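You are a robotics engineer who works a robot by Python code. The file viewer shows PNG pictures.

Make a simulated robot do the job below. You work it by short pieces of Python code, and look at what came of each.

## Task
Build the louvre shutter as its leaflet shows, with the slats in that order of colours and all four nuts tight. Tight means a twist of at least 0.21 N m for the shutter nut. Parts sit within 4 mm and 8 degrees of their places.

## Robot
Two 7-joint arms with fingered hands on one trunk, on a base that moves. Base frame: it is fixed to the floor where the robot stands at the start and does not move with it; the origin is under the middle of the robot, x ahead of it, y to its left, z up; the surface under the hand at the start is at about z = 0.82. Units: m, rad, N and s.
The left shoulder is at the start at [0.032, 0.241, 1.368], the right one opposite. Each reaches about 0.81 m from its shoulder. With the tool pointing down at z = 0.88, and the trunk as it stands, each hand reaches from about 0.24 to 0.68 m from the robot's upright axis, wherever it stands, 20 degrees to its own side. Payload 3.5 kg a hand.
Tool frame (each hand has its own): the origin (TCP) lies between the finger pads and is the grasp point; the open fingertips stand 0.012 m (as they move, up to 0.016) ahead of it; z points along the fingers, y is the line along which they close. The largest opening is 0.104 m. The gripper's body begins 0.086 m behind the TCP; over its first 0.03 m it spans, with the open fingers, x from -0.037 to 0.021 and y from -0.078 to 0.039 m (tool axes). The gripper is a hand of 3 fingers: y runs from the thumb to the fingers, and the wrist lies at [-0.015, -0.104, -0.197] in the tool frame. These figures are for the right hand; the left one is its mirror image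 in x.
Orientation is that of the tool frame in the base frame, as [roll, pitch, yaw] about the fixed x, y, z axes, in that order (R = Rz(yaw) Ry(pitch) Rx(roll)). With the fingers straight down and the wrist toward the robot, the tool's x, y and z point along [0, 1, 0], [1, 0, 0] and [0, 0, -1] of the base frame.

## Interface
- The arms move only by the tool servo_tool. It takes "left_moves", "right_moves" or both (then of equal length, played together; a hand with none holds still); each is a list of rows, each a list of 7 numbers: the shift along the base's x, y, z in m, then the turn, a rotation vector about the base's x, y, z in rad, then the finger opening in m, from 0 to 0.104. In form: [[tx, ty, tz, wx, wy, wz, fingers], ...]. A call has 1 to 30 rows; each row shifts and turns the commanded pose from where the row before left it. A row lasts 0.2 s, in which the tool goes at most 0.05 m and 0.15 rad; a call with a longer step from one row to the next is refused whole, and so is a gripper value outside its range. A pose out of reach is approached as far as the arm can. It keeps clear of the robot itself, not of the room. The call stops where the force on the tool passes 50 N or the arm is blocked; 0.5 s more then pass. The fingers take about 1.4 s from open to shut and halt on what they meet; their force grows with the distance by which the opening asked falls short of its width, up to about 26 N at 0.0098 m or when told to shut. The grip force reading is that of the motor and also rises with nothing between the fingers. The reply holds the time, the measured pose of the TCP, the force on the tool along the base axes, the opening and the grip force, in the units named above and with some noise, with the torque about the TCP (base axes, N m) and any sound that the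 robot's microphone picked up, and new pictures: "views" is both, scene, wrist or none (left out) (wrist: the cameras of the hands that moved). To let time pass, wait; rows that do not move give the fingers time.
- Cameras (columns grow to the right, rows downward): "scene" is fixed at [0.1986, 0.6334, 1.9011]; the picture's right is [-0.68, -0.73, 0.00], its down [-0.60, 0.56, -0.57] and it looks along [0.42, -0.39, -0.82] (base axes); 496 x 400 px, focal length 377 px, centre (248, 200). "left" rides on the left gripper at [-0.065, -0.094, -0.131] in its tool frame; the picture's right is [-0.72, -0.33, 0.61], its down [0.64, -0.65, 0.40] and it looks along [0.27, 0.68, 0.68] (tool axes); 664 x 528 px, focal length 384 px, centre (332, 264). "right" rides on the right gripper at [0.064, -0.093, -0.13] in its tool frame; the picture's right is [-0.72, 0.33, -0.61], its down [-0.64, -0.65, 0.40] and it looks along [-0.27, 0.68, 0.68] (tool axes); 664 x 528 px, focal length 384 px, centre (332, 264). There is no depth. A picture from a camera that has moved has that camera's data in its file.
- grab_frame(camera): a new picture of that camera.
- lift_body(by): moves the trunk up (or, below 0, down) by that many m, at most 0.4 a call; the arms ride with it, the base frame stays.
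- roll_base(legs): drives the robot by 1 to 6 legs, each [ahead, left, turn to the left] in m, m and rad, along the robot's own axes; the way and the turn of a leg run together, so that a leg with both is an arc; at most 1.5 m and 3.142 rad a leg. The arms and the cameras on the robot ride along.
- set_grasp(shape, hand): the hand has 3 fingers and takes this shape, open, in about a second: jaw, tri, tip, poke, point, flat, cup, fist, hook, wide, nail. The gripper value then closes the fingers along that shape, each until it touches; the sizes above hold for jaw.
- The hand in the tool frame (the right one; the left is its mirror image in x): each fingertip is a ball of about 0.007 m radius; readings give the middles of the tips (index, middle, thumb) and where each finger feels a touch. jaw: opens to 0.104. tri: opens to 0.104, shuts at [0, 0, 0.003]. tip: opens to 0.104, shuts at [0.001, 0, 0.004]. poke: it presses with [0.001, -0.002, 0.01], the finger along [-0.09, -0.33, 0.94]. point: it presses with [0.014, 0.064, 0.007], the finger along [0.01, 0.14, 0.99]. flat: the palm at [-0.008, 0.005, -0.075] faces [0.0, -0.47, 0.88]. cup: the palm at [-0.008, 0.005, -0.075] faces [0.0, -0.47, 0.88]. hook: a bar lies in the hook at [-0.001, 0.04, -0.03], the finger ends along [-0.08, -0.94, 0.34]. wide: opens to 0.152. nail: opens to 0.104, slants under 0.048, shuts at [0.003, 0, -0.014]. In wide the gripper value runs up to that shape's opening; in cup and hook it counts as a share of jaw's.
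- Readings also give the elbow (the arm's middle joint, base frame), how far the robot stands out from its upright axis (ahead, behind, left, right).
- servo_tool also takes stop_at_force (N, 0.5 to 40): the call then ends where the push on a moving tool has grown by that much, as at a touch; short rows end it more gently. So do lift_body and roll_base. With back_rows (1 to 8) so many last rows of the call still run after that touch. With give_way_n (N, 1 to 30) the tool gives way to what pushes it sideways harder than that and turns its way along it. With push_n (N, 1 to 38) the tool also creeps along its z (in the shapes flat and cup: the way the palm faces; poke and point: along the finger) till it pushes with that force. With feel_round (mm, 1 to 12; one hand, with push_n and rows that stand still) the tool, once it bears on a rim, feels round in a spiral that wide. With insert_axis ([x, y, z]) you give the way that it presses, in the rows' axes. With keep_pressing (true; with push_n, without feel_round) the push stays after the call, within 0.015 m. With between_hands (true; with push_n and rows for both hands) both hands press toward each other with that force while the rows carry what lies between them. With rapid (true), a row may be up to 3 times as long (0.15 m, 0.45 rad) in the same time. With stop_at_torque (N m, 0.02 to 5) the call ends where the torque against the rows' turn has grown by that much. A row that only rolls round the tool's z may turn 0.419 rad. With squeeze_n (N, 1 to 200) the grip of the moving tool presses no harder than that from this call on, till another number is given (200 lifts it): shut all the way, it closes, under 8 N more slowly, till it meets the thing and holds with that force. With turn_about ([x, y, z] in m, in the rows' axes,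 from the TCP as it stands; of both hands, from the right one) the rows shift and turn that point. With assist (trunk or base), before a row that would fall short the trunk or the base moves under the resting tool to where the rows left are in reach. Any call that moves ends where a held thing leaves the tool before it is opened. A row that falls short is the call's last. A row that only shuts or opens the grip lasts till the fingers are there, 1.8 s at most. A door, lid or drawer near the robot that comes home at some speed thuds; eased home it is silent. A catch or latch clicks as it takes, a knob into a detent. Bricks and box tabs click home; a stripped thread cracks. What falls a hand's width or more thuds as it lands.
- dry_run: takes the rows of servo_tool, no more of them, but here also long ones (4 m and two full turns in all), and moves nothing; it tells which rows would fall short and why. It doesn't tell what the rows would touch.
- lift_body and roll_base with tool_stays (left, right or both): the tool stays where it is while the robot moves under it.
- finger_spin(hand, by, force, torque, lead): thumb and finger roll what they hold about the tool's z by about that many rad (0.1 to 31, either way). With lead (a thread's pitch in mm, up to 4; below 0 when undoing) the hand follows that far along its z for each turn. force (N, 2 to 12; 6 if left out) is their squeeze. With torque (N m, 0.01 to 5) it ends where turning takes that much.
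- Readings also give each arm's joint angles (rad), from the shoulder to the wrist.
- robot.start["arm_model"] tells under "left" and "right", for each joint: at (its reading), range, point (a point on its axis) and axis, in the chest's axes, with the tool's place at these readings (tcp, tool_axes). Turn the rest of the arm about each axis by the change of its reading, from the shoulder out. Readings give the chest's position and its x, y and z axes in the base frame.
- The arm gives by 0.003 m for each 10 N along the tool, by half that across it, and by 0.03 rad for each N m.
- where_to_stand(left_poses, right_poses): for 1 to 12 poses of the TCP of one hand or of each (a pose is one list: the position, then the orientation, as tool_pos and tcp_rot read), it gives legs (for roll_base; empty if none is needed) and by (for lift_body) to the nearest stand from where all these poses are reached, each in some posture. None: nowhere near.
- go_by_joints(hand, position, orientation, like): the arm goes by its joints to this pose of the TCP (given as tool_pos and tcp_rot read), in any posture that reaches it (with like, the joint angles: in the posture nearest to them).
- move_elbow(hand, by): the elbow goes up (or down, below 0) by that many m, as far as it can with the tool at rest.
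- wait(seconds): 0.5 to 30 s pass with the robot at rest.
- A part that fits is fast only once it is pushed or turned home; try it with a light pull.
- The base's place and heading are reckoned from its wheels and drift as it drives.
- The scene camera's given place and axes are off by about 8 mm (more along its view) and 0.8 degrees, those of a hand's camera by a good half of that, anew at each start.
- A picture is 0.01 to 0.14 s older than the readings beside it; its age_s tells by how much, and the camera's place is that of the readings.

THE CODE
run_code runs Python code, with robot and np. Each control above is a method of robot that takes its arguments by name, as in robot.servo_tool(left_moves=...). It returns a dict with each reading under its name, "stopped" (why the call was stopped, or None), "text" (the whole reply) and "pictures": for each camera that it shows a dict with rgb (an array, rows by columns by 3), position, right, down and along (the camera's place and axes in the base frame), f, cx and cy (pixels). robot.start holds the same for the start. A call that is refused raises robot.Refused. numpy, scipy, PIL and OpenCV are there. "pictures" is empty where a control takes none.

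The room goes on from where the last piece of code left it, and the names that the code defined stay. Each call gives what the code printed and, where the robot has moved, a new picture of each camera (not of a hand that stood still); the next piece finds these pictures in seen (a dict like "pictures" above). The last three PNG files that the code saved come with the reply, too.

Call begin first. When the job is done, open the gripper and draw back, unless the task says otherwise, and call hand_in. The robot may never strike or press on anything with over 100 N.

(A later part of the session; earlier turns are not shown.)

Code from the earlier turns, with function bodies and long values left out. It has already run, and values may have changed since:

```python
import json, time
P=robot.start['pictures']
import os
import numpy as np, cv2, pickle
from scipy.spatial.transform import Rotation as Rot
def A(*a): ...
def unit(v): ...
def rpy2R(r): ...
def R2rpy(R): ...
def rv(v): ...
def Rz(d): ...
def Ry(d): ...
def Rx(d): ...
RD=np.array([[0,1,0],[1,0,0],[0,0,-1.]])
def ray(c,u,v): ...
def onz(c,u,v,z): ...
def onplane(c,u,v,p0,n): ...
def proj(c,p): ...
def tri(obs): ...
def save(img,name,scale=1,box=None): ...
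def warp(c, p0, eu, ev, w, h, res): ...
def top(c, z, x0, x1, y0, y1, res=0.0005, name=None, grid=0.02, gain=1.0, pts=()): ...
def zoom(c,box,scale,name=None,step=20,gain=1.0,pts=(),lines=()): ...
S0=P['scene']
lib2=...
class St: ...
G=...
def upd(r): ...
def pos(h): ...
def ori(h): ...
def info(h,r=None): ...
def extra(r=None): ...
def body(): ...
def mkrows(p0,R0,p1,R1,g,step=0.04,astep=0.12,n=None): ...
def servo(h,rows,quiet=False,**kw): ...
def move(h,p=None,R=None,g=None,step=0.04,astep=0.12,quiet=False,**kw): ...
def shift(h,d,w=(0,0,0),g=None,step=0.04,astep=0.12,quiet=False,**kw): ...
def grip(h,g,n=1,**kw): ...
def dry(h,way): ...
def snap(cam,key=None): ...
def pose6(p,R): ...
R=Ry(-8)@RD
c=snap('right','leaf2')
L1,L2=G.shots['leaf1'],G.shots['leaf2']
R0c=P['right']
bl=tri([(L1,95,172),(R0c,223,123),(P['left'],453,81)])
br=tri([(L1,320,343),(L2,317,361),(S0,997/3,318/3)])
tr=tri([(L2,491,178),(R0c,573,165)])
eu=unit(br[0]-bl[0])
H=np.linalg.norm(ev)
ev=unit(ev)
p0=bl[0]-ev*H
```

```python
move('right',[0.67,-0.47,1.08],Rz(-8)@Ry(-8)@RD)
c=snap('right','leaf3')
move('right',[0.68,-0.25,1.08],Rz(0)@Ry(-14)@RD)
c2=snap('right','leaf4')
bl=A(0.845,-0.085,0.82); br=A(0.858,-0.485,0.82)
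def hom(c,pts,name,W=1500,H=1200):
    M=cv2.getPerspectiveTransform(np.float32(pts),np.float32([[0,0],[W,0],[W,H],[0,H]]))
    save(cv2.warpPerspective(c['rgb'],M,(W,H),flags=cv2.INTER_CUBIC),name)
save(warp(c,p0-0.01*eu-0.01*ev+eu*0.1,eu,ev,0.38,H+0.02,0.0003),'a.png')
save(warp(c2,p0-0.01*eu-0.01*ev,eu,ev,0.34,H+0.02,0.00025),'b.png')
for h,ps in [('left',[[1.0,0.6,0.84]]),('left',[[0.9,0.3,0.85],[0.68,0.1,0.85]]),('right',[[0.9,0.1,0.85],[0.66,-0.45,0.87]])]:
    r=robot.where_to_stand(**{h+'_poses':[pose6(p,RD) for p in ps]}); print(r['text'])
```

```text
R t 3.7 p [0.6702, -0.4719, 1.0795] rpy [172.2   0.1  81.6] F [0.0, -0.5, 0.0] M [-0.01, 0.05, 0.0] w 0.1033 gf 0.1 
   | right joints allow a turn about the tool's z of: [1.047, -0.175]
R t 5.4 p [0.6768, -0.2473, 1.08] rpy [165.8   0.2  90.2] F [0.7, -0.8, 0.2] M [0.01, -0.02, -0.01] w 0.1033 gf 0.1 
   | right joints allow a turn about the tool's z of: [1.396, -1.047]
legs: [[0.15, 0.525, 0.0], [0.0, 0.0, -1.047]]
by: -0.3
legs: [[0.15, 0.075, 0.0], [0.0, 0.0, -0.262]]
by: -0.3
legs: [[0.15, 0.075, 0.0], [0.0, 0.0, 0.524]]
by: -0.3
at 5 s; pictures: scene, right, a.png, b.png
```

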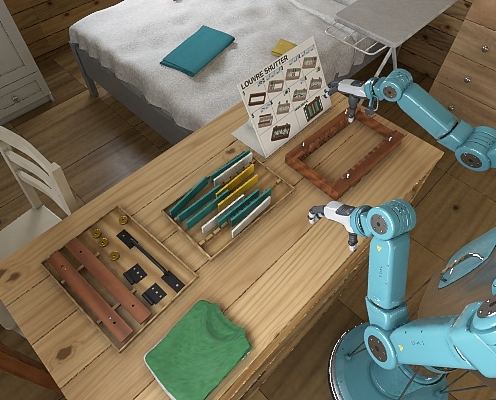

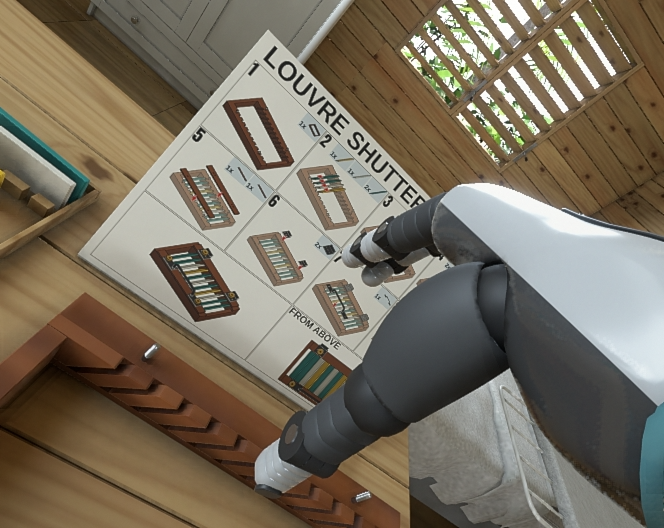

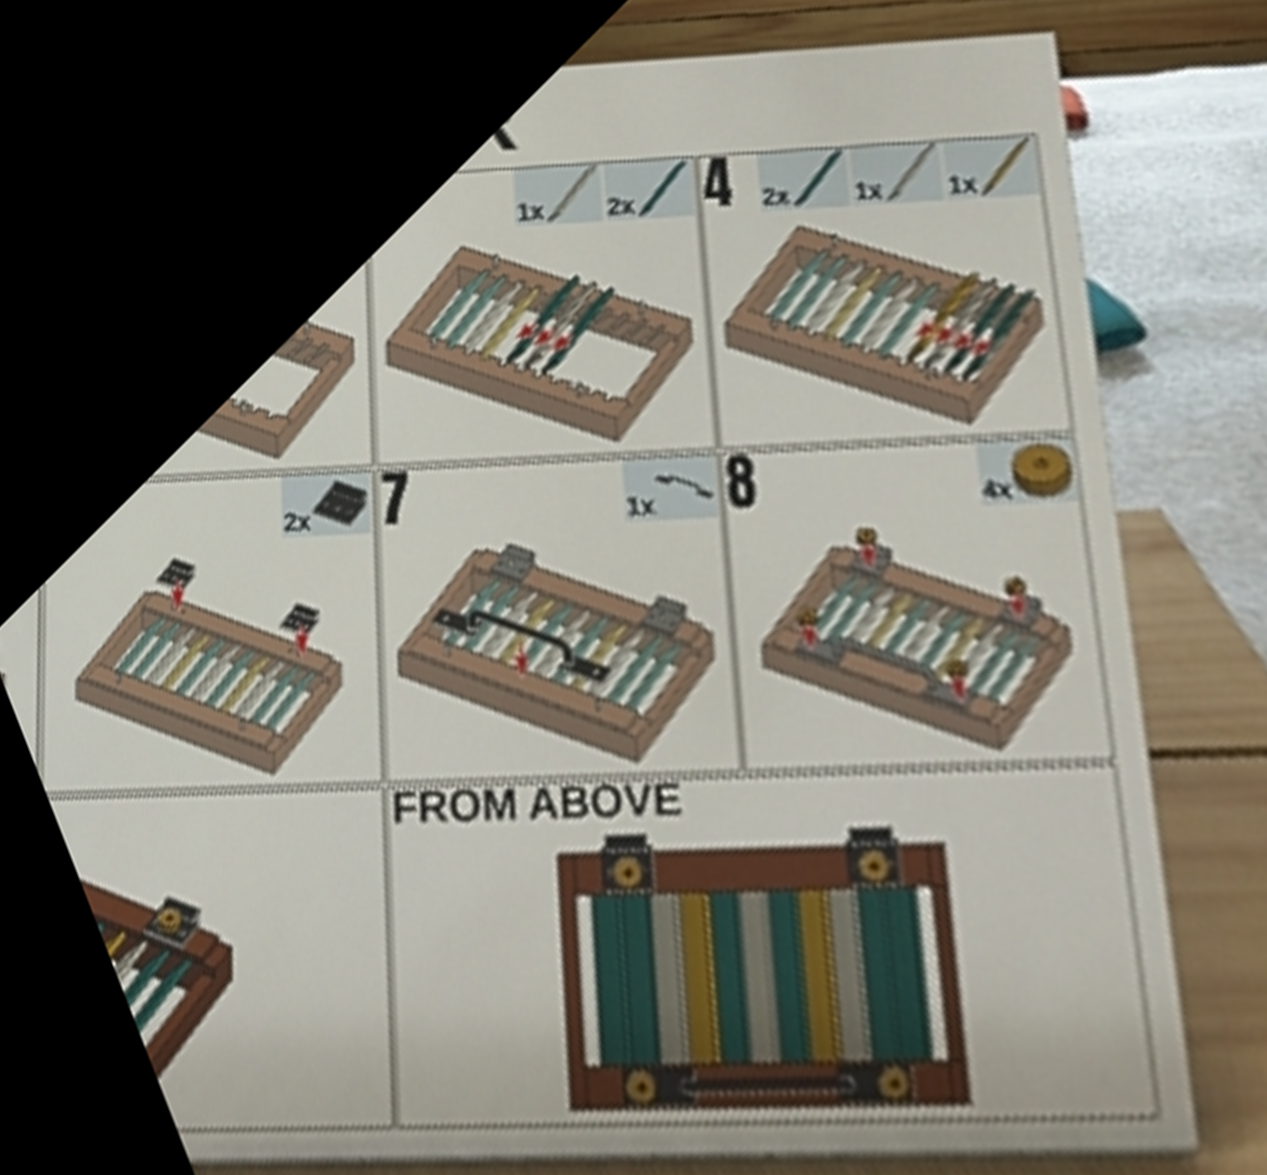

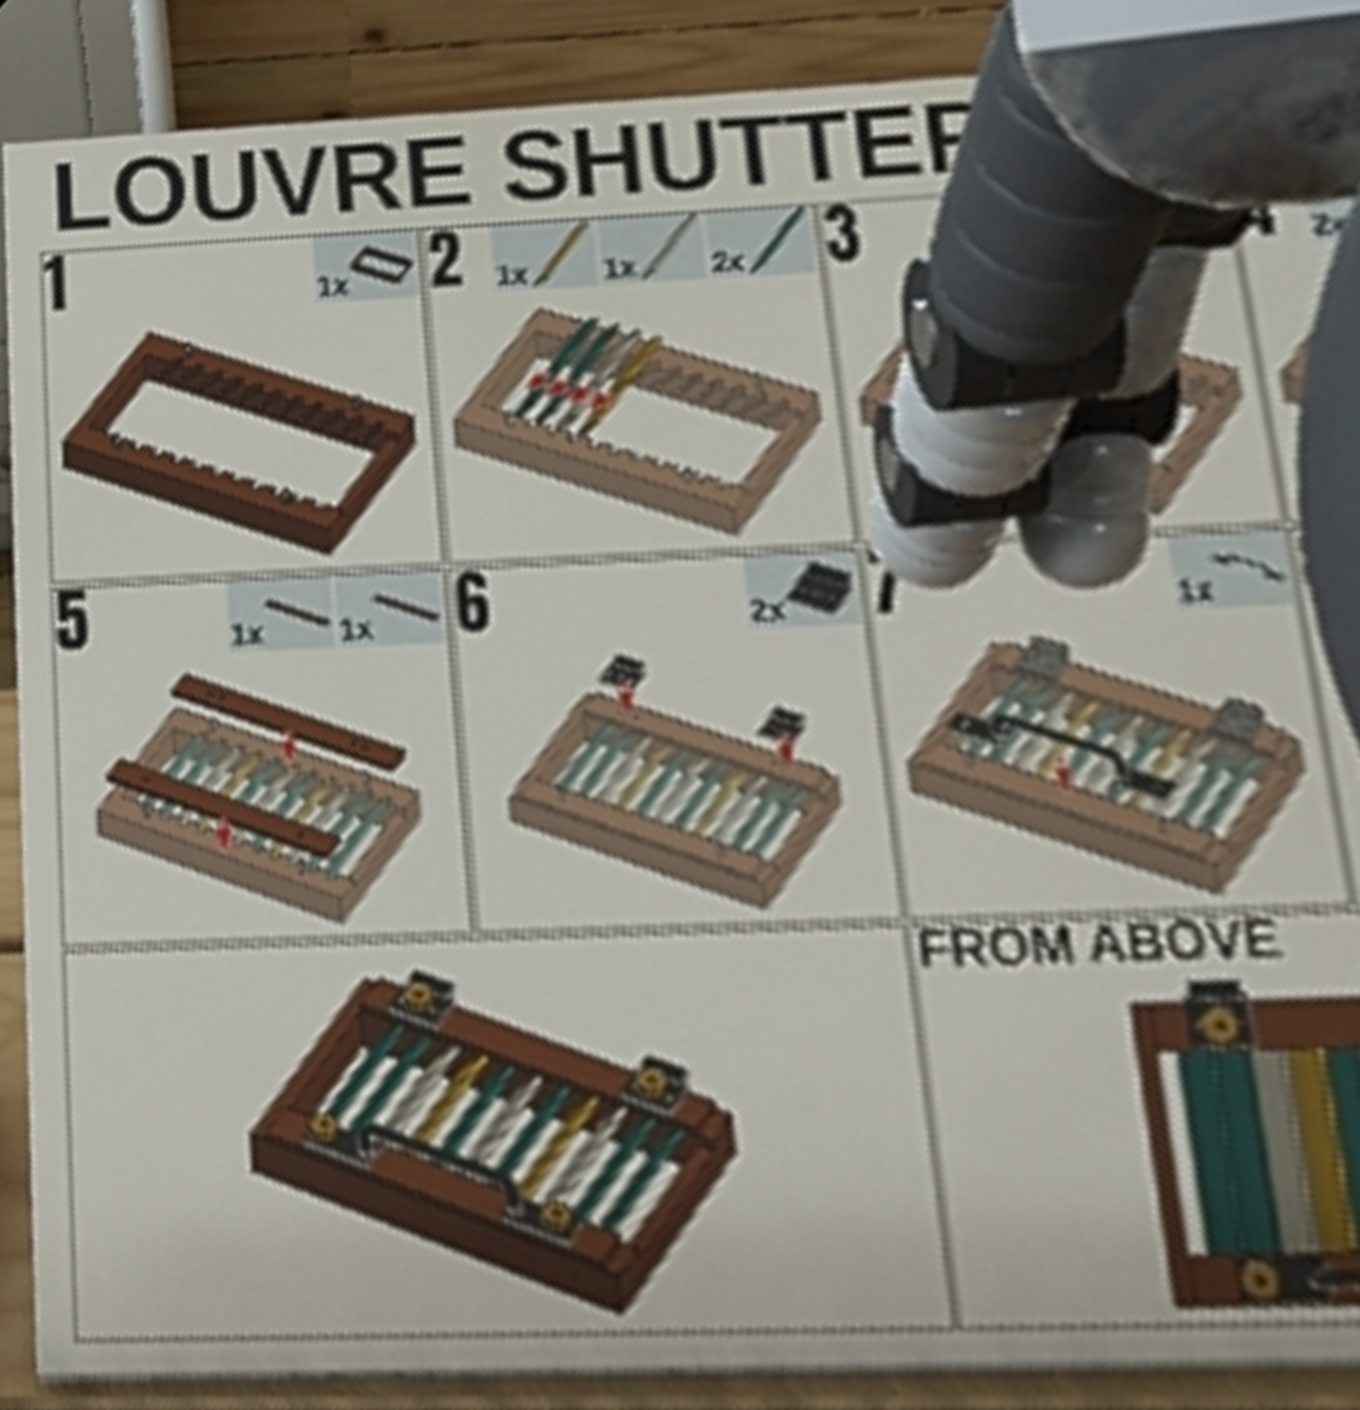

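```python
lib3=r'''
def shot(h,key=None,n=2):
    # picture plus averaged tool pose
    ps=[];Rs=[]
    r=upd(robot.wait(seconds=0.5)); ps.append(pos(h)); Rs.append(ori(h))
    c=dict(snap(h)); c['tp']=pos(h); c['tR']=ori(h); c['hand']=h
    c['raw']={k:np.array(c[k]) for k in ('position','right','down','along')}
    Rc=np.stack([c['right'],c['down'],c['along']],1)
    c['base']=list(G.r['robot x, y, heading']); c['t']=G.r['t']; c['tips']=A(G.r[h+'_fingertips']); c['q']=list(G.r[h+'_joint angles'])
    if 'fixcam' in globals(): c=fixcam(c)
    if key: G.shots[key]=c
    return c
'''
open('lib3.py','w').write(lib3); exec(lib3)
poses=[([0.56,-0.25,1.05],Ry(20)@RD),([0.52,-0.38,1.05],Ry(25)@RD),([0.50,-0.30,1.00],Rz(25)@Ry(15)@RD),([0.50,-0.20,1.02],Rz(-15)@Ry(10)@RD),([0.48,-0.45,1.02],Rz(35)@Ry(10)@RD),([0.52,-0.25,1.02],Rx(25)@Ry(20)@RD),([0.52,-0.35,1.05],Rx(-15)@Ry(20)@RD)]
dry('right',poses)
for i,(p,R) in enumerate(poses):
    move('right',p,R); shot('right','fr%d'%i)
def sheet(cs,name,cols=2,scale=1):
    ims=[cv2.resize(c['rgb'],None,fx=scale,fy=scale,interpolation=cv2.INTER_AREA) for c in cs]
    while len(ims)%cols: ims.append(ims[0]*0)
    save(np.vstack([np.hstack(ims[i:i+cols]) for i in range(0,len(ims),cols)]),name)
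sheet([G.shots['fr%d'%i] for i in range(6)],'a.png')
```

```text
every row is in reach
right fingertips at the last pose, as now bent (base frame): [[0.575, -0.351, 1.026], [0.576, -0.367, 1.029], [0.466, -0.346, 1.067]]
R t 6.8 p [0.5593, -0.2516, 1.0511] rpy [-160.3   -0.1   90.2] F [-0.8, -0.1, -0.2] M [0.0, -0.03, 0.02] w 0.1033 gf 0.0 
   | right joints allow a turn about the tool's z of: [1.222, -1.047]
R t 8.5 p [0.5218, -0.3801, 1.0465] rpy [-154.9    0.    89.7] F [0.1, -0.3, -0.4] M [-0.01, -0.01, 0.01] w 0.1033 gf 0.0 
   | right joints allow a turn about the tool's z of: [1.571, -0.698]
R t 10.2 p [0.4981, -0.3002, 1.0036] rpy [-164.8    0.   115. ] F [0.1, 0.2, 0.6] M [0.02, 0.01, -0.02] w 0.1033 gf 0.0 
   | right joints allow a turn about the tool's z of: [2.443, -1.222]
R t 12.4 p [0.5008, -0.2016, 1.0212] rpy [-170.2    0.1   75. ] F [-0.2, -0.4, -0.8] M [0.0, 0.03, -0.01] w 0.1033 gf 0.1 
   | right joints allow a turn about the tool's z of: [1.745, -2.094]
R t 15.0 p [0.4804, -0.4475, 1.0167] rpy [-170.2   -0.3  125. ] F [0.1, 0.7, -0.5] M [0.01, 0.02, 0.03] w 0.1033 gf 0.0 
   | right joints allow a turn about the tool's z of: [2.967, -0.698]
R t 17.3 p [0.5197, -0.2489, 1.0251] rpy [-159.6  -24.9   90. ] F [-0.1, 0.1, 0.6] M [0.01, 0.0, 0.0] w 0.1033 gf 0.1 
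   | right joints allow a turn about the tool's z of: [1.745, -0.873]
R t 19.5 p [0.5203, -0.3522, 1.0471] rpy [-160.2   14.8   90. ] F [0.2, 0.3, -0.3] M [0.0, -0.01, -0.02] w 0.1033 gf 0.1 
   | right joints allow a turn about the tool's z of: [1.571, -1.222]
at 20 s; pictures: scene, right, a.png
```

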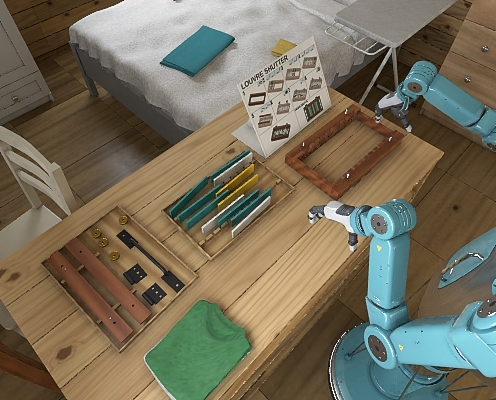

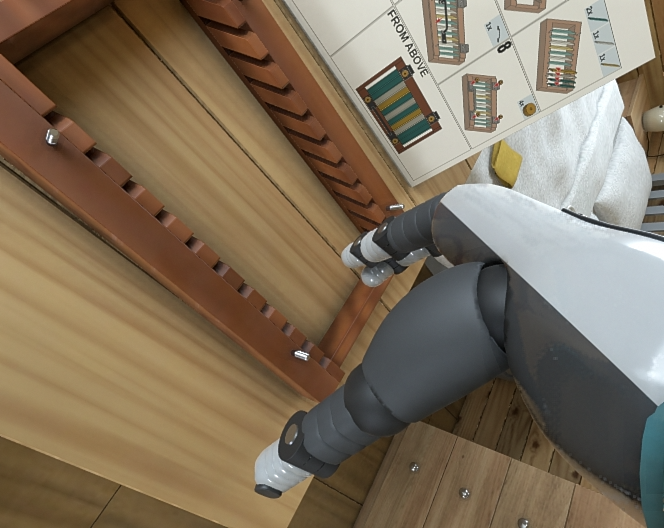

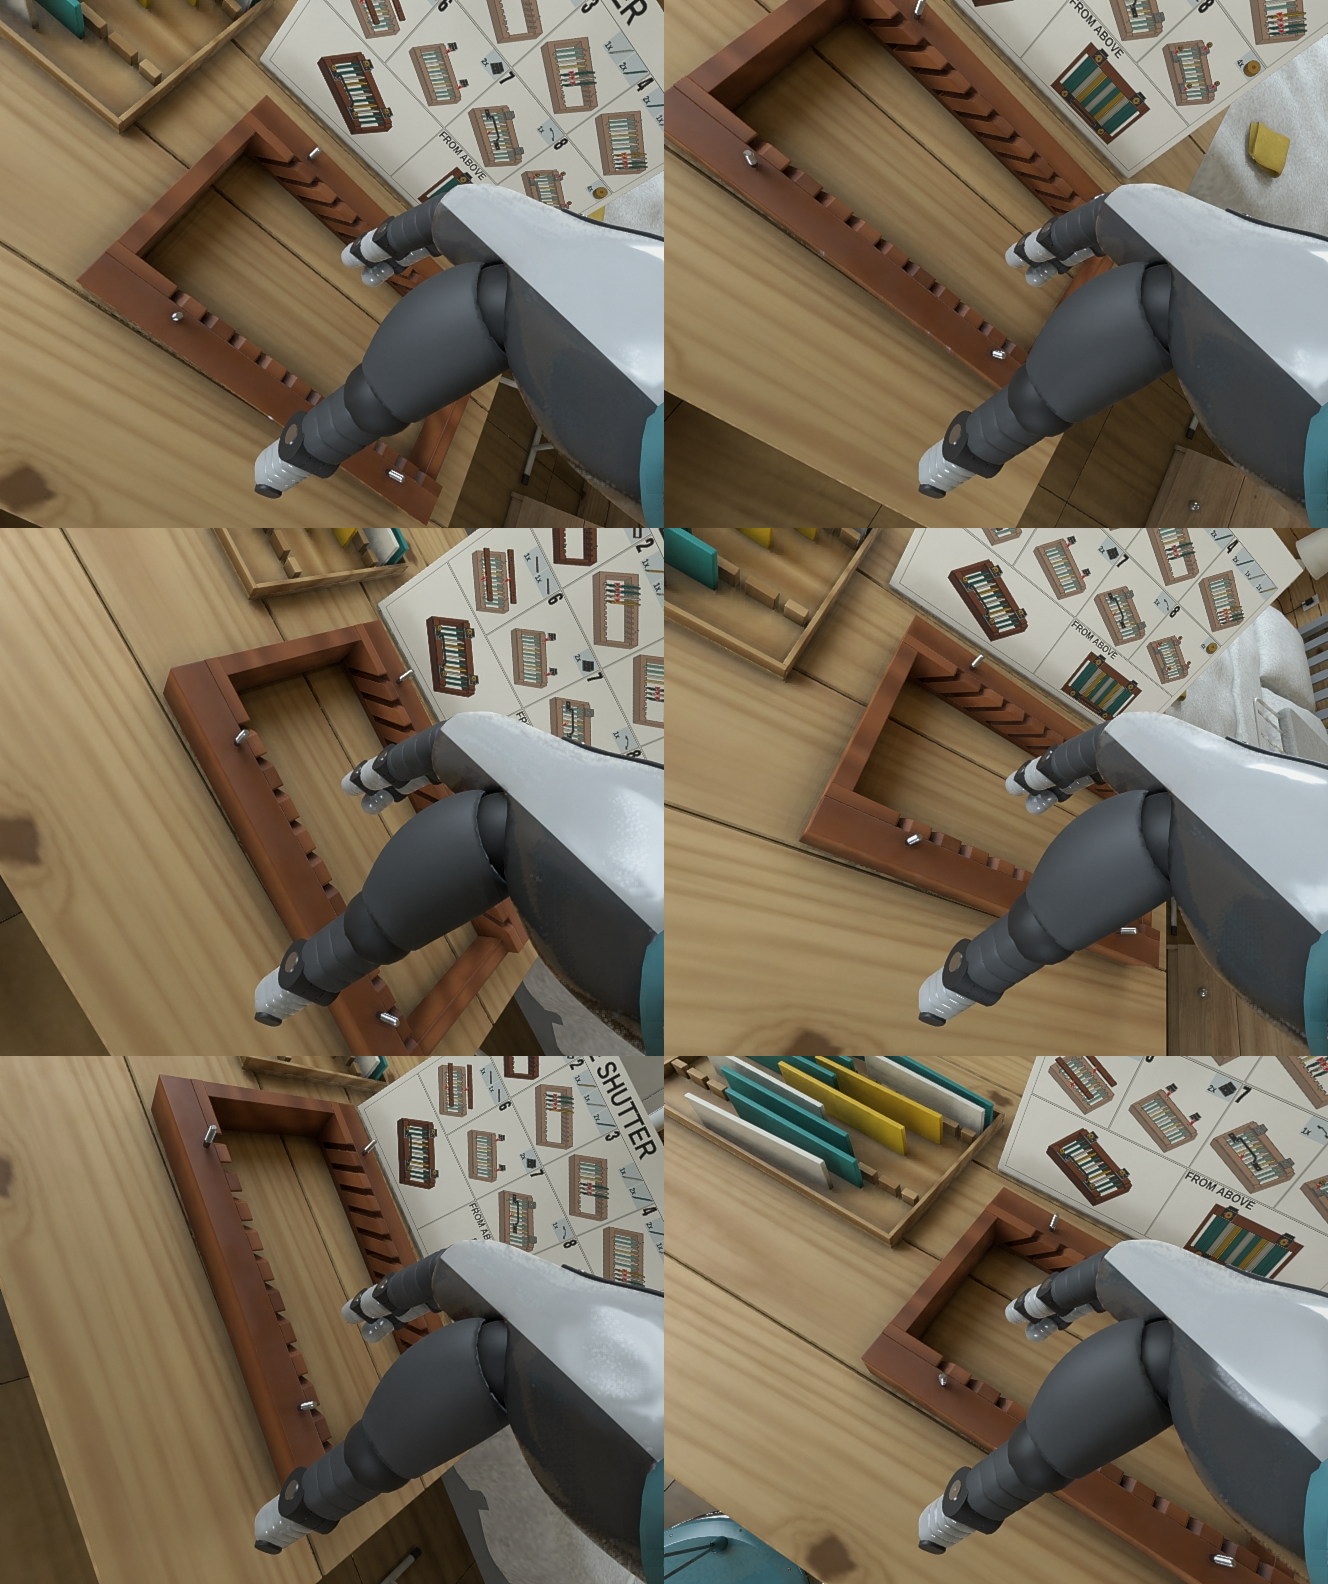

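```python
move('right',[0.45,-0.45,1.08],RD)
poses=[([0.55,0.15,1.08],Ry(5)@RD),([0.62,0.20,1.05],Ry(15)@RD),([0.62,0.10,1.03],Rz(-25)@Ry(5)@RD),([0.60,0.0,1.05],Rz(-35)@Ry(0)@RD),([0.62,-0.03,1.08],Rz(-15)@Ry(-10)@RD),([0.55,-0.05,1.05],Rx(-20)@Rz(-20)@Ry(10)@RD),([0.60,0.35,1.05],Rz(-30)@Ry(10)@RD),([0.64,0.3,1.02],Rx(-15)@Ry(15)@RD)]
dry('left',poses)
```

```text
R t 21.2 p [0.4518, -0.4462, 1.0817] rpy [179.9  -0.2  90. ] F [0.4, 0.1, 0.0] M [0.01, 0.0, 0.0] w 0.1033 gf 0.1 
   | right joints allow a turn about the tool's z of: [1.222, -2.793]
left hand would fall short: row 24 (row 24: the arm is stretched; short by 0.012 m and 0.105 rad; the last pose is in reach with the trunk moved by -0.05 m; with assist the robot looks for a place from which the rows are in reach)
left fingertips at the last pose, as now bent (base frame): [[0.695, 0.289, 1.004], [0.696, 0.305, 0.999], [0.583, 0.303, 1.033]]
at 21 s; pictures: scene, right
```

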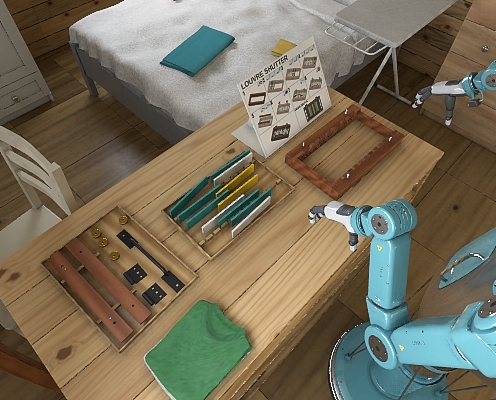

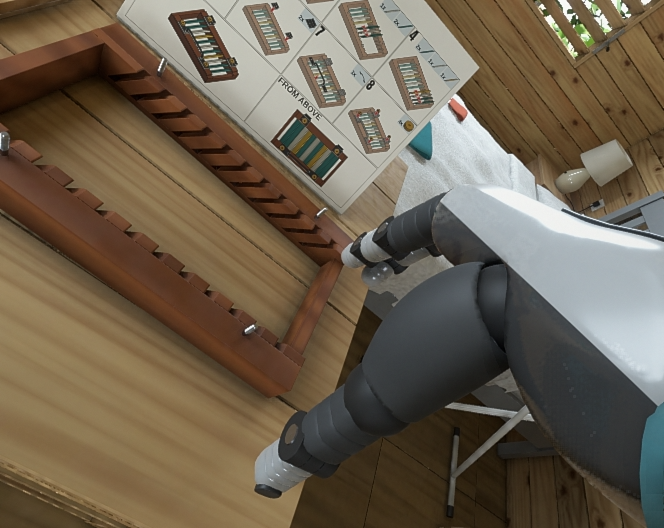

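```python
shot('right','fr7')
poses[-1]=([0.60,0.28,1.04],Rx(-15)@Ry(15)@RD)
for i,(p,R) in enumerate(poses):
    move('left',p,R,quiet=True); shot('left','sl%d'%i); info('left')
sheet([G.shots['sl%d'%i] for i in range(4)],'a.png')
sheet([G.shots['sl%d'%i] for i in range(4,8)],'b.png')
```

```text
L t 23.6 p [0.5502, 0.1494, 1.0779] rpy [-174.9   -0.1   90.1] F [-0.5, 0.8, -0.1] M [0.0, 0.0, 0.01] w 0.1039 gf 0.0 
L t 25.2 p [0.62, 0.2001, 1.0492] rpy [-165.4   -0.2   90.1] F [-1.4, 0.5, 0.0] M [-0.03, 0.01, 0.01] w 0.1039 gf 0.1 
L t 26.8 p [0.6194, 0.1013, 1.0331] rpy [-174.5    0.2   64.9] F [-0.8, 0.8, -0.3] M [0.0, 0.01, -0.01] w 0.1039 gf 0.1 
L t 28.4 p [0.6031, -0.0024, 1.0495] rpy [179.7   0.2  55.2] F [0.6, 0.2, 0.3] M [0.03, 0.01, -0.01] w 0.1039 gf 0.0 
L t 30.1 p [0.617, -0.0297, 1.0792] rpy [170.1  -0.1  74.8] F [-0.5, -0.5, 1.6] M [0.01, 0.0, 0.02] w 0.1039 gf 0.1 
L t 31.8 p [0.5512, -0.0498, 1.0516] rpy [-177.2   18.6   68.9] F [0.6, 0.3, -0.6] M [0.01, -0.01, 0.0] w 0.1039 gf 0.0 
L t 35.0 p [0.598, 0.3491, 1.0513] rpy [-169.8    0.2   60.1] F [0.2, -0.3, 0.0] M [-0.02, 0.0, -0.01] w 0.1039 gf 0.0 
L t 36.9 p [0.5995, 0.2809, 1.0382] rpy [-164.8   15.    90.1] F [-0.1, 0.8, 0.0] M [-0.02, 0.01, 0.0] w 0.1039 gf 0.1
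at 37 s; pictures: scene, left, a.png, b.png
```

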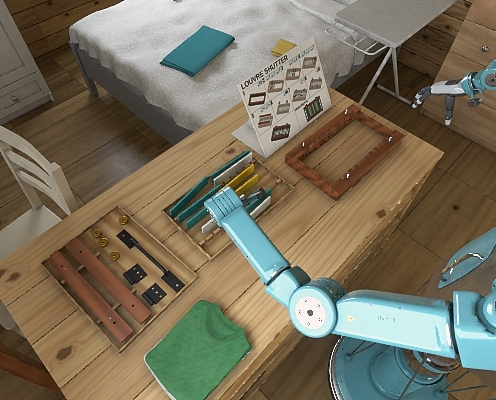

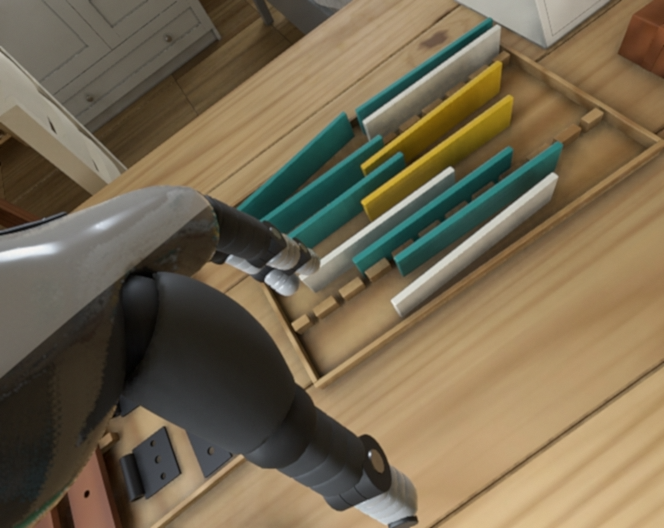

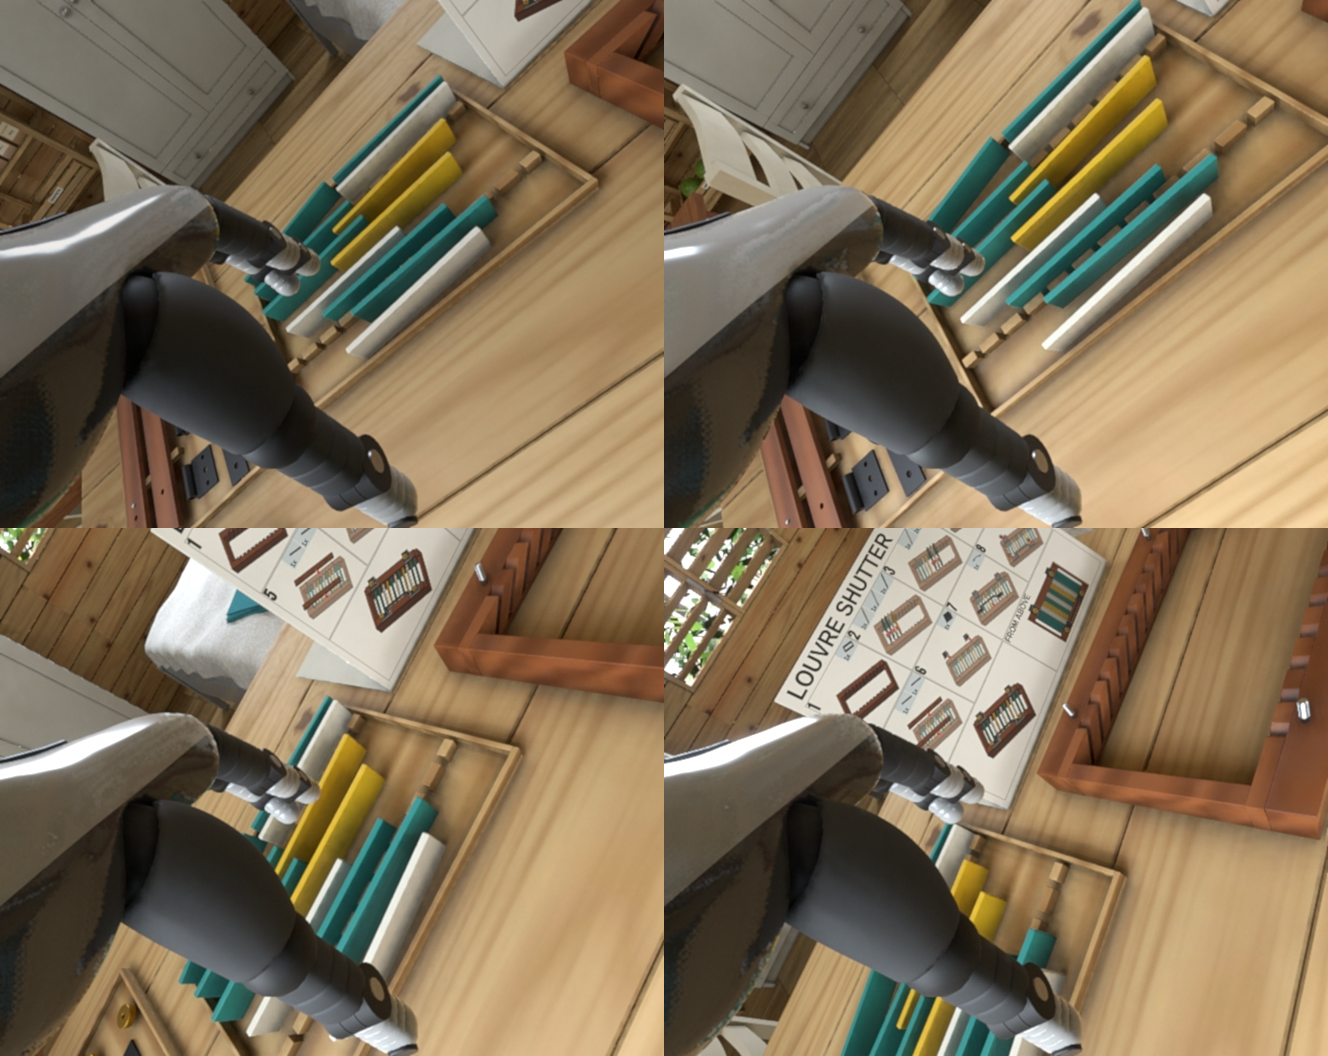

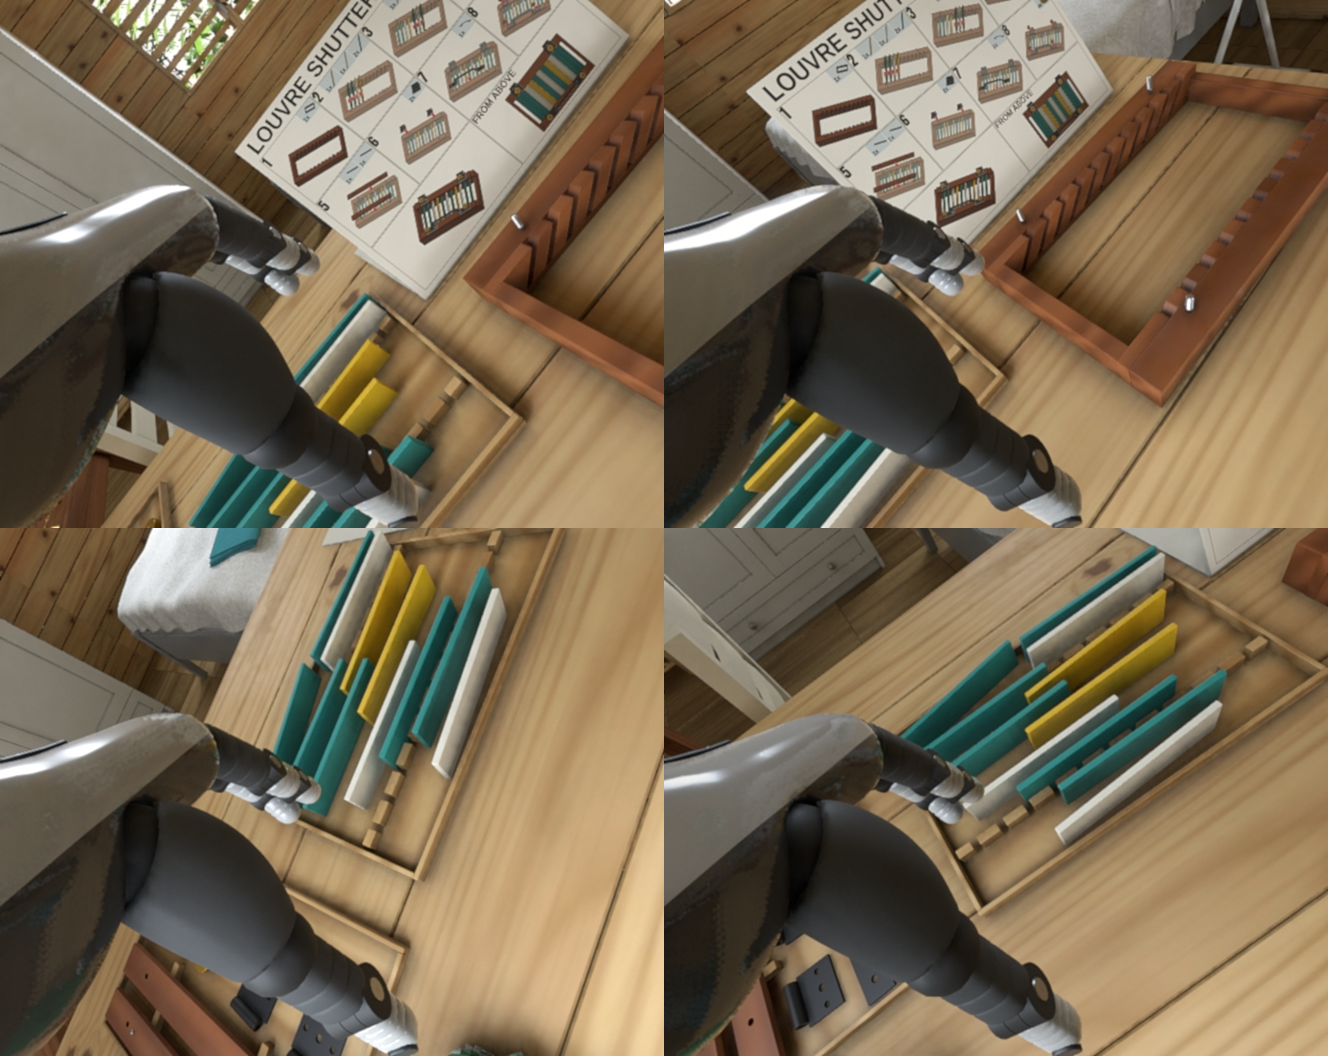

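```python
print(cv2.__version__, os.cpu_count())
for k in ['leaf1','leaf2','leaf3','leaf4']:
    c=dict(G.shots[k]); c['hand']='right'; c['raw']={a:np.array(c[a]) for a in ('position','right','down','along')}; G.shots[k]=c
for k,h in [('r0','right'),('l0','left')]:
    c=dict(P[h]); c['hand']=h; c['raw']={a:np.array(c[a]) for a in ('position','right','down','along')}; G.shots[k]=c
# nominal camera in tool frame
for h,ks in [('right',['fr%d'%i for i in range(8)]),('left',['sl%d'%i for i in range(8)])]:
    T=[];Rs=[]
    for k in ks:
        c=G.shots[k]; T.append(c['tR'].T@(c['position']-c['tp'])); Rs.append(c['tR'].T@np.stack([c['right'],c['down'],c['along']],1))
    print(h,np.mean(T,0),np.std(T,0),'\n',np.mean(Rs,0),np.std(Rs,0).max())
MASK={}
m=np.full((528,664),255,np.uint8)
cv2.fillPoly(m,[np.int32([[330,250],[400,205],[450,175],[664,205],[664,528],[560,528],[495,385],[400,440],[330,490],[260,510],[245,460],[290,400],[340,370],[370,300],[345,285]])],0)
MASK['right']=m
m=np.full((528,664),255,np.uint8)
cv2.fillPoly(m,[np.int32([[0,215],[180,175],[220,190],[330,250],[320,290],[260,300],[305,385],[370,425],[425,490],[425,528],[370,528],[240,465],[130,405],[90,460],[30,528],[0,528]])],0)
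MASK['left']=m
sift=cv2.SIFT_create(contrastThreshold=0.015)
def feats(c,mask=None):
    g=cv2.cvtColor(c['rgb'],cv2.COLOR_RGB2GRAY)
    kp,de=sift.detectAndCompute(g,MASK[c['hand']] if mask is None else mask)
    de=np.sqrt(de/(de.sum(1,keepdims=True)+1e-9))
    return np.array([k.pt for k in kp])+0.25,de.astype(np.float32),np.array([k.size for k in kp])
keys=list(G.shots.keys())
F={k:feats(G.shots[k]) for k in keys}
print({k:len(F[k][0]) for k in keys})
def rays(c,uv):
    d=c['along']+np.outer((uv[:,0]-c['cx'])/c['f'],c['right'])+np.outer((uv[:,1]-c['cy'])/c['f'],c['down'])
    return d/np.linalg.norm(d,axis=1,keepdims=True)
bf=cv2.BFMatcher()
def match(k1,k2,tol=0.02):
    c1,c2=G.shots[k1],G.shots[k2]
    ms=bf.knnMatch(F[k1][1],F[k2][1],k=2)
    g=np.array([(a.queryIdx,a.trainIdx) for a,b in ms if a.distance<0.75*b.distance])
    if len(g)<1: return np.zeros((0,2),int)
    d1=rays(c1,F[k1][0][g[:,0]]); d2=rays(c2,F[k2][0][g[:,1]]); b=unit(c2['position']-c1['position'])
    n=np.cross(b,d1); n/=np.linalg.norm(n,axis=1,keepdims=True)
    e=(n*d2).sum(1)
    return g[np.abs(e)<tol]
t0=time.time()
M={}
for i,a in enumerate(keys):
    for b in keys[i+1:]:
        g=match(a,b)
        if len(g)>=10: M[a,b]=g
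print(len(M),sum(len(v) for v in M.values()),time.time()-t0)
```

```text
4.12.0 2
right [ 0.0643 -0.0945 -0.13  ] [0.0009 0.0011 0.0005] 
 [[-0.7191 -0.641  -0.2684]
 [ 0.3266 -0.6527  0.6836]
 [-0.6134  0.4039  0.6787]] 0.0015450137032282766
left [-0.0654 -0.0943 -0.1307] [0.0011 0.0007 0.0014] 
 [[-0.7192  0.6406  0.2692]
 [-0.3259 -0.6532  0.6835]
 [ 0.6136  0.4038  0.6785]] 0.0011638603846212206
{'leaf1': 1566, 'leaf2': 1528, 'leaf3': 1461, 'leaf4': 1569, 'fr0': 897, 'fr1': 729, 'fr2': 740, 'fr3': 916, 'fr4': 742, 'fr5': 898, 'fr6': 767, 'fr7': 1038, 'sl0': 1004, 'sl1': 957, 'sl2': 1187, 'sl3': 1764, 'sl4': 2119, 'sl5': 1549, 'sl6': 784, 'sl7': 887, 'r0': 1162, 'l0': 1244}
161 16483 7.951684474945068
at 37 s; pictures: none, as the robot has not moved
```

```python
for i in range(8):
    r=upd(robot.wait(seconds=0.5)); a=(r['t'],r['left_tool_pos'],r['left_tcp_rot'],r['left_force'])
    c=snap('left'); print(a,G.r['t'],G.r['left_tool_pos'],c['position'],c['along'], ori('left').T@(c['position']-pos('left')))
for k in ['fr%d'%i for i in range(8)]+['sl%d'%i for i in range(8)]:
    c=G.shots[k]; print(k,c['tR'].T@(c['position']-c['tp']), c['tR'].T@c['along'],c['tR'].T@c['right'])
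```

```text
(37.4, [0.5995, 0.2811, 1.0382], [-2.877, 0.262, 1.573], [0.2, -0.4, -0.1]) 37.4 [0.5995, 0.2811, 1.0382] [0.5414 0.2571 1.1998] [ 0.484   0.0443 -0.874 ] [-0.0649 -0.0953 -0.1295]
(37.9, [0.5996, 0.2811, 1.0383], [-2.877, 0.262, 1.573], [0.1, -0.6, 0.5]) 37.9 [0.5996, 0.2811, 1.0383] [0.5414 0.257  1.1998] [ 0.4841  0.0443 -0.8739] [-0.065  -0.0954 -0.1293]
(38.5, [0.5996, 0.281, 1.0382], [-2.877, 0.262, 1.573], [-0.4, -0.2, 0.0]) 38.5 [0.5996, 0.281, 1.0382] [0.5414 0.257  1.1998] [ 0.484   0.0443 -0.874 ] [-0.0649 -0.0954 -0.1295]
(39.0, [0.5996, 0.281, 1.0382], [-2.877, 0.262, 1.573], [0.3, 0.3, 0.4]) 39.0 [0.5996, 0.281, 1.0382] [0.5414 0.257  1.1998] [ 0.4841  0.0442 -0.874 ] [-0.0649 -0.0954 -0.1295]
(39.5, [0.5996, 0.281, 1.0383], [-2.877, 0.262, 1.573], [-0.2, -0.1, -0.1]) 39.5 [0.5996, 0.281, 1.0383] [0.5414 0.257  1.1998] [ 0.4841  0.0442 -0.8739] [-0.0649 -0.0954 -0.1294]
(40.0, [0.5995, 0.281, 1.0383], [-2.877, 0.262, 1.573], [-0.4, 0.4, 0.1]) 40.0 [0.5995, 0.281, 1.0383] [0.5414 0.257  1.1998] [ 0.4841  0.0442 -0.8739] [-0.0649 -0.0953 -0.1294]
(40.5, [0.5996, 0.281, 1.0383], [-2.877, 0.262, 1.573], [-0.9, 0.4, 0.3]) 40.5 [0.5996, 0.281, 1.0383] [0.5414 0.257  1.1998] [ 0.484   0.0442 -0.874 ] [-0.0649 -0.0954 -0.1294]
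(41.0, [0.5996, 0.281, 1.0383], [-2.877, 0.262, 1.573], [0.6, 1.4, -0.7]) 41.0 [0.5996, 0.281, 1.0383] [0.5414 0.257  1.1998] [ 0.484   0.0442 -0.874 ] [-0.0649 -0.0954 -0.1294]
fr0 [ 0.0635 -0.0937 -0.1297] [-0.2682  0.6836  0.6788] [-0.7192  0.3268 -0.6132]
fr1 [ 0.0641 -0.095  -0.1307] [-0.2696  0.6835  0.6784] [-0.7185  0.3263 -0.6143]
fr2 [ 0.0653 -0.0961 -0.1305] [-0.2683  0.6829  0.6795] [-0.7191  0.3273 -0.6129]
fr3 [ 0.0648 -0.0957 -0.1299] [-0.2681  0.6825  0.6799] [-0.7196  0.3275 -0.6123]
fr4 [ 0.0638 -0.0944 -0.129 ] [-0.2707  0.6837  0.6777] [-0.7197  0.3239 -0.6141]
fr5 [ 0.0628 -0.0934 -0.1302] [-0.2668  0.6846  0.6783] [-0.7199  0.3264 -0.6126]
fr6 [ 0.0657 -0.0946 -0.1307] [-0.2689  0.6854  0.6767] [-0.7181  0.3254 -0.6151]
fr7 [ 0.0644 -0.0928 -0.1296] [-0.2668  0.6828  0.6801] [-0.7183  0.3296 -0.6127]
sl0 [-0.0645 -0.094  -0.1336] [0.2704 0.6837 0.6779] [-0.7186 -0.3253  0.6147]
sl1 [-0.0655 -0.0944 -0.1318] [0.2681 0.6823 0.6801] [-0.7203 -0.3268  0.6118]
sl2 [-0.0644 -0.0941 -0.1306] [0.2702 0.6834 0.6782] [-0.7204 -0.3239  0.6134]
sl3 [-0.0679 -0.0946 -0.1287] [0.27   0.6848 0.6769] [-0.7181 -0.3252  0.6153]
sl4 [-0.0664 -0.0953 -0.1305] [0.2682 0.6843 0.678 ] [-0.7183 -0.3269  0.614 ]
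sl5 [-0.0649 -0.0933 -0.1308] [0.2685 0.6819 0.6803] [-0.7201 -0.327   0.612 ]
sl6 [-0.0648 -0.0935 -0.13  ] [0.27   0.6823 0.6792] [-0.7195 -0.3258  0.6134]
sl7 [-0.0649 -0.0953 -0.1295] [0.268  0.685  0.6774] [-0.7181 -0.3267  0.6145]
at 41 s; pictures: scene
```

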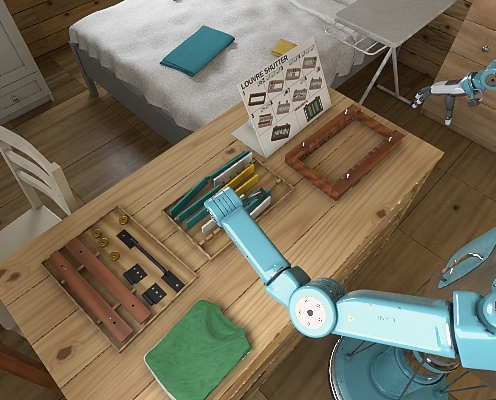

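```python
from scipy.optimize import least_squares
from scipy.sparse import lil_matrix
def build_tracks(M,minlen=3):
    par={}
    def find(x):
        while par.setdefault(x,x)!=x:
            par[x]=par[par[x]]; x=par[x]
        return x
    for (a,b),g in M.items():
        for i,j in g: par[find((a,i))]=find((b,j))
    T={}
    for x in list(par): T.setdefault(find(x),[]).append(x)
    return [t for t in T.values() if len(t)>=minlen and len(set(k for k,_ in t))==len(t)]
tracks=build_tracks(M)
print(len(tracks))
def camR(c): 
    R=np.stack([c['right'],c['down'],c['along']],1); U,_,V=np.linalg.svd(R); return U@V
def BA(keys,tracks,base,sp=0.001,sr=0.0015,spx=0.4,iters=12,HE=None,verbose=True,fixHE=False,extra_par=False):
    # base[k]=(p,R) raw camera pose ; unknown: hand-eye (cam frame) per hand, per-shot noise ; Schur GN
    ki={k:i for i,k in enumerate(keys)}; n=len(keys)
    hid=np.array([0 if G.shots[k]['hand']=='right' else 1 for k in keys])
    oc=[];op=[];uv=[];X=[]
    for t in tracks:
        t=[(k,i) for k,i in t if k in ki]
        if len(t)<3: continue
        p,e=tri([(G.shots[k],*F[k][0][i]) for k,i in t])
        if np.abs(e).max()>14 or min((p-G.shots[k]['position'])@G.shots[k]['along'] for k,_ in t)<0.05 or np.linalg.norm(p)>6: continue
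        for k,i in t: oc.append(ki[k]); op.append(len(X)); uv.append(F[k][0][i])
        X.append(p)
    oc=np.array(oc);op=np.array(op);uv=np.array(uv);X=np.array(X)
    p0=np.array([base[k][0] for k in keys]);R0=np.array([base[k][1] for k in keys])
    he=np.zeros((2,8)) if HE is None else HE.copy(); dn=np.zeros((n,6))
    def res(he,dn,X):
        h=he[hid]; p=p0+np.einsum('nij,nj->ni',R0,h[:,:3])+dn[:,:3]
        R=Rot.from_rotvec(dn[:,3:]).as_matrix()@R0@Rot.from_rotvec(h[:,3:6]).as_matrix()
        q=np.einsum('nji,nj->ni',R[oc],X[op]-p[oc]); xy=q[:,:2]/q[:,2:]
        r2=(xy**2).sum(1,keepdims=True)
        return xy*383.6*(1+h[oc,6:7]+h[oc,7:8]*r2)+[332,264]-uv
    import scipy.sparse as sps, scipy.sparse.linalg as spl
    N=len(oc); rows=np.arange(2*N).reshape(N,2)
    for it in range(iters):
        r=res(he,dn,X); e=np.linalg.norm(r,axis=1); cc=max(0.6,6*0.5**it); w=1/np.sqrt(1+(e/cc)**2)/spx
        if it>5: w[e>2.5]*=0.02
        I=[];J=[];V=[];eps=1e-6
        for j in range(8):
            d=he.copy(); d[:,j]+=eps; I.append(rows.ravel()); J.append(np.repeat(hid[oc]*8+j,2)); V.append(((res(d,dn,X)-r)/eps*w[:,None]).ravel())
        for j in range(6):
            d=dn.copy(); d[:,j]+=eps; I.append(rows.ravel()); J.append(np.repeat(16+oc*6+j,2)); V.append(((res(he,d,X)-r)/eps*w[:,None]).ravel())
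        for j in range(3):
            d=X.copy(); d[:,j]+=eps; I.append(rows.ravel()); J.append(np.repeat(16+6*n+op*3+j,2)); V.append(((res(he,dn,d)-r)/eps*w[:,None]).ravel())
        Jm=sps.csr_matrix((np.concatenate(V),(np.concatenate(I),np.concatenate(J))),shape=(2*N,16+6*n+3*len(X)))
        ex=0.02 if extra_par else 1e-7
        pr=np.r_[np.tile([.005]*3+[.01]*3+[ex,ex],2),np.tile([sp]*3+[sr]*3,n),np.full(3*len(X),1.0)]
        x0=np.r_[he.ravel(),dn.ravel(),np.zeros(3*len(X))]
        Hm=(Jm.T@Jm+sps.diags(1/pr**2)).tocsc(); g=Jm.T@(r*w[:,None]).ravel()+x0/pr**2
        m=16+6*n; Hcc=Hm[:m,:m].toarray(); Hcp=Hm[:m,m:].toarray(); Hpp=Hm[m:,m:].tobsr((3,3)); Hi=sps.bsr_matrix((np.linalg.inv(Hpp.data),Hpp.indices,Hpp.indptr))
        W=(Hi@Hcp.T).T; S=Hcc-W@Hcp.T; dc=-np.linalg.solve(S,g[:m]-W@g[m:]); dp=-Hi@(g[m:]+Hcp.T@dc)
        he+=dc[:16].reshape(2,8); dn+=dc[16:].reshape(n,6); X+=dp.reshape(-1,3)
    e=np.linalg.norm(res(he,dn,X),axis=1); sd=np.sqrt(np.diag(np.linalg.inv(S)))
    if verbose:
        print('pts',len(X),'obs',N,'median err',np.median(e),'frac<1',np.mean(e<1))
        print('he',he*1000,'\nsd',sd[:16].reshape(2,8)*1000); print('rms shot noise mm/mrad',np.sqrt((dn**2).mean(0))*1000)
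    return he,dn,X,e,op,oc
ks=['fr%d'%i for i in range(8)]+['sl%d'%i for i in range(8)]
base1={k:(G.shots[k]['raw']['position'],camR(G.shots[k]['raw'])) for k in keys}
NOM={}
for h in ['right','left']:
    kk=[k for k in ks if G.shots[k]['hand']==h]
    Rm=Rot.from_matrix([G.shots[k]['tR'].T@camR(G.shots[k]['raw']) for k in kk]).mean().as_matrix()
    NOM[h]=(np.mean([G.shots[k]['tR'].T@(G.shots[k]['raw']['position']-G.shots[k]['tp']) for k in kk],0),Rm)
base2={k:(G.shots[k]['tp']+G.shots[k]['tR']@NOM[G.shots[k]['hand']][0],G.shots[k]['tR']@NOM[G.shots[k]['hand']][1]) for k in ks}
t0=time.time()
o1=BA(ks,tracks,base1); o2=BA(ks,tracks,base2); o3=BA(keys,tracks,base1,extra_par=True); print(time.time()-t0)
```

```text
1069
pts 600 obs 2407 median err 0.20462246928360128 frac<1 0.8903199002908184
he [[-2.4898 -4.4064 -9.4436 -0.9605 -1.5171  2.8387 -0.     -0.    ]
 [ 3.5003 -4.3538  3.0712 13.0091 -0.1324  8.6    -0.      0.    ]] 
sd [[1.0469 1.0556 1.2998 1.4859 1.533  1.5526 0.0001 0.0001]
 [1.2076 1.0717 1.2254 1.5337 1.5123 1.5199 0.0001 0.0001]]
rms shot noise mm/mrad [0.6637 0.4676 0.5771 0.4721 0.8692 0.7211]
pts 600 obs 2407 median err 0.20591626533018262 frac<1 0.891566265060241
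he [[ -1.9405  -4.831  -11.3025  -1.8503  -1.3906   3.7172   0.      -0.    ]
 [  2.6262  -4.9473   1.9242  13.7947   0.4969   9.2343  -0.       0.    ]] 
sd [[1.0458 1.0504 1.3007 1.479  1.5293 1.5451 0.0001 0.0001]
 [1.2077 1.0707 1.2253 1.5342 1.511  1.5113 0.0001 0.0001]]
rms shot noise mm/mrad [0.6377 0.4876 0.5698 0.7881 0.8539 0.8651]
pts 975 obs 4427 median err 0.21244567971535833 frac<1 0.8866049243279873
he [[ -2.0602  -3.0306 -10.411   -0.2085  -2.2984   2.5105  -0.6913  -0.5456]
 [  3.122   -3.9222   1.5414  13.4962  -0.9659   8.5429   0.3892   0.4037]] 
sd [[0.8316 0.8925 0.9991 1.1707 1.2497 1.1619 1.0944 0.5429]
 [1.0191 0.9486 0.9981 1.3634 1.2757 1.1965 1.1191 0.7465]]
rms shot noise mm/mrad [0.6014 0.7543 0.7311 0.5959 0.952  0.8671]
1.6079654693603516
at 41 s; pictures: none, as the robot has not moved
```

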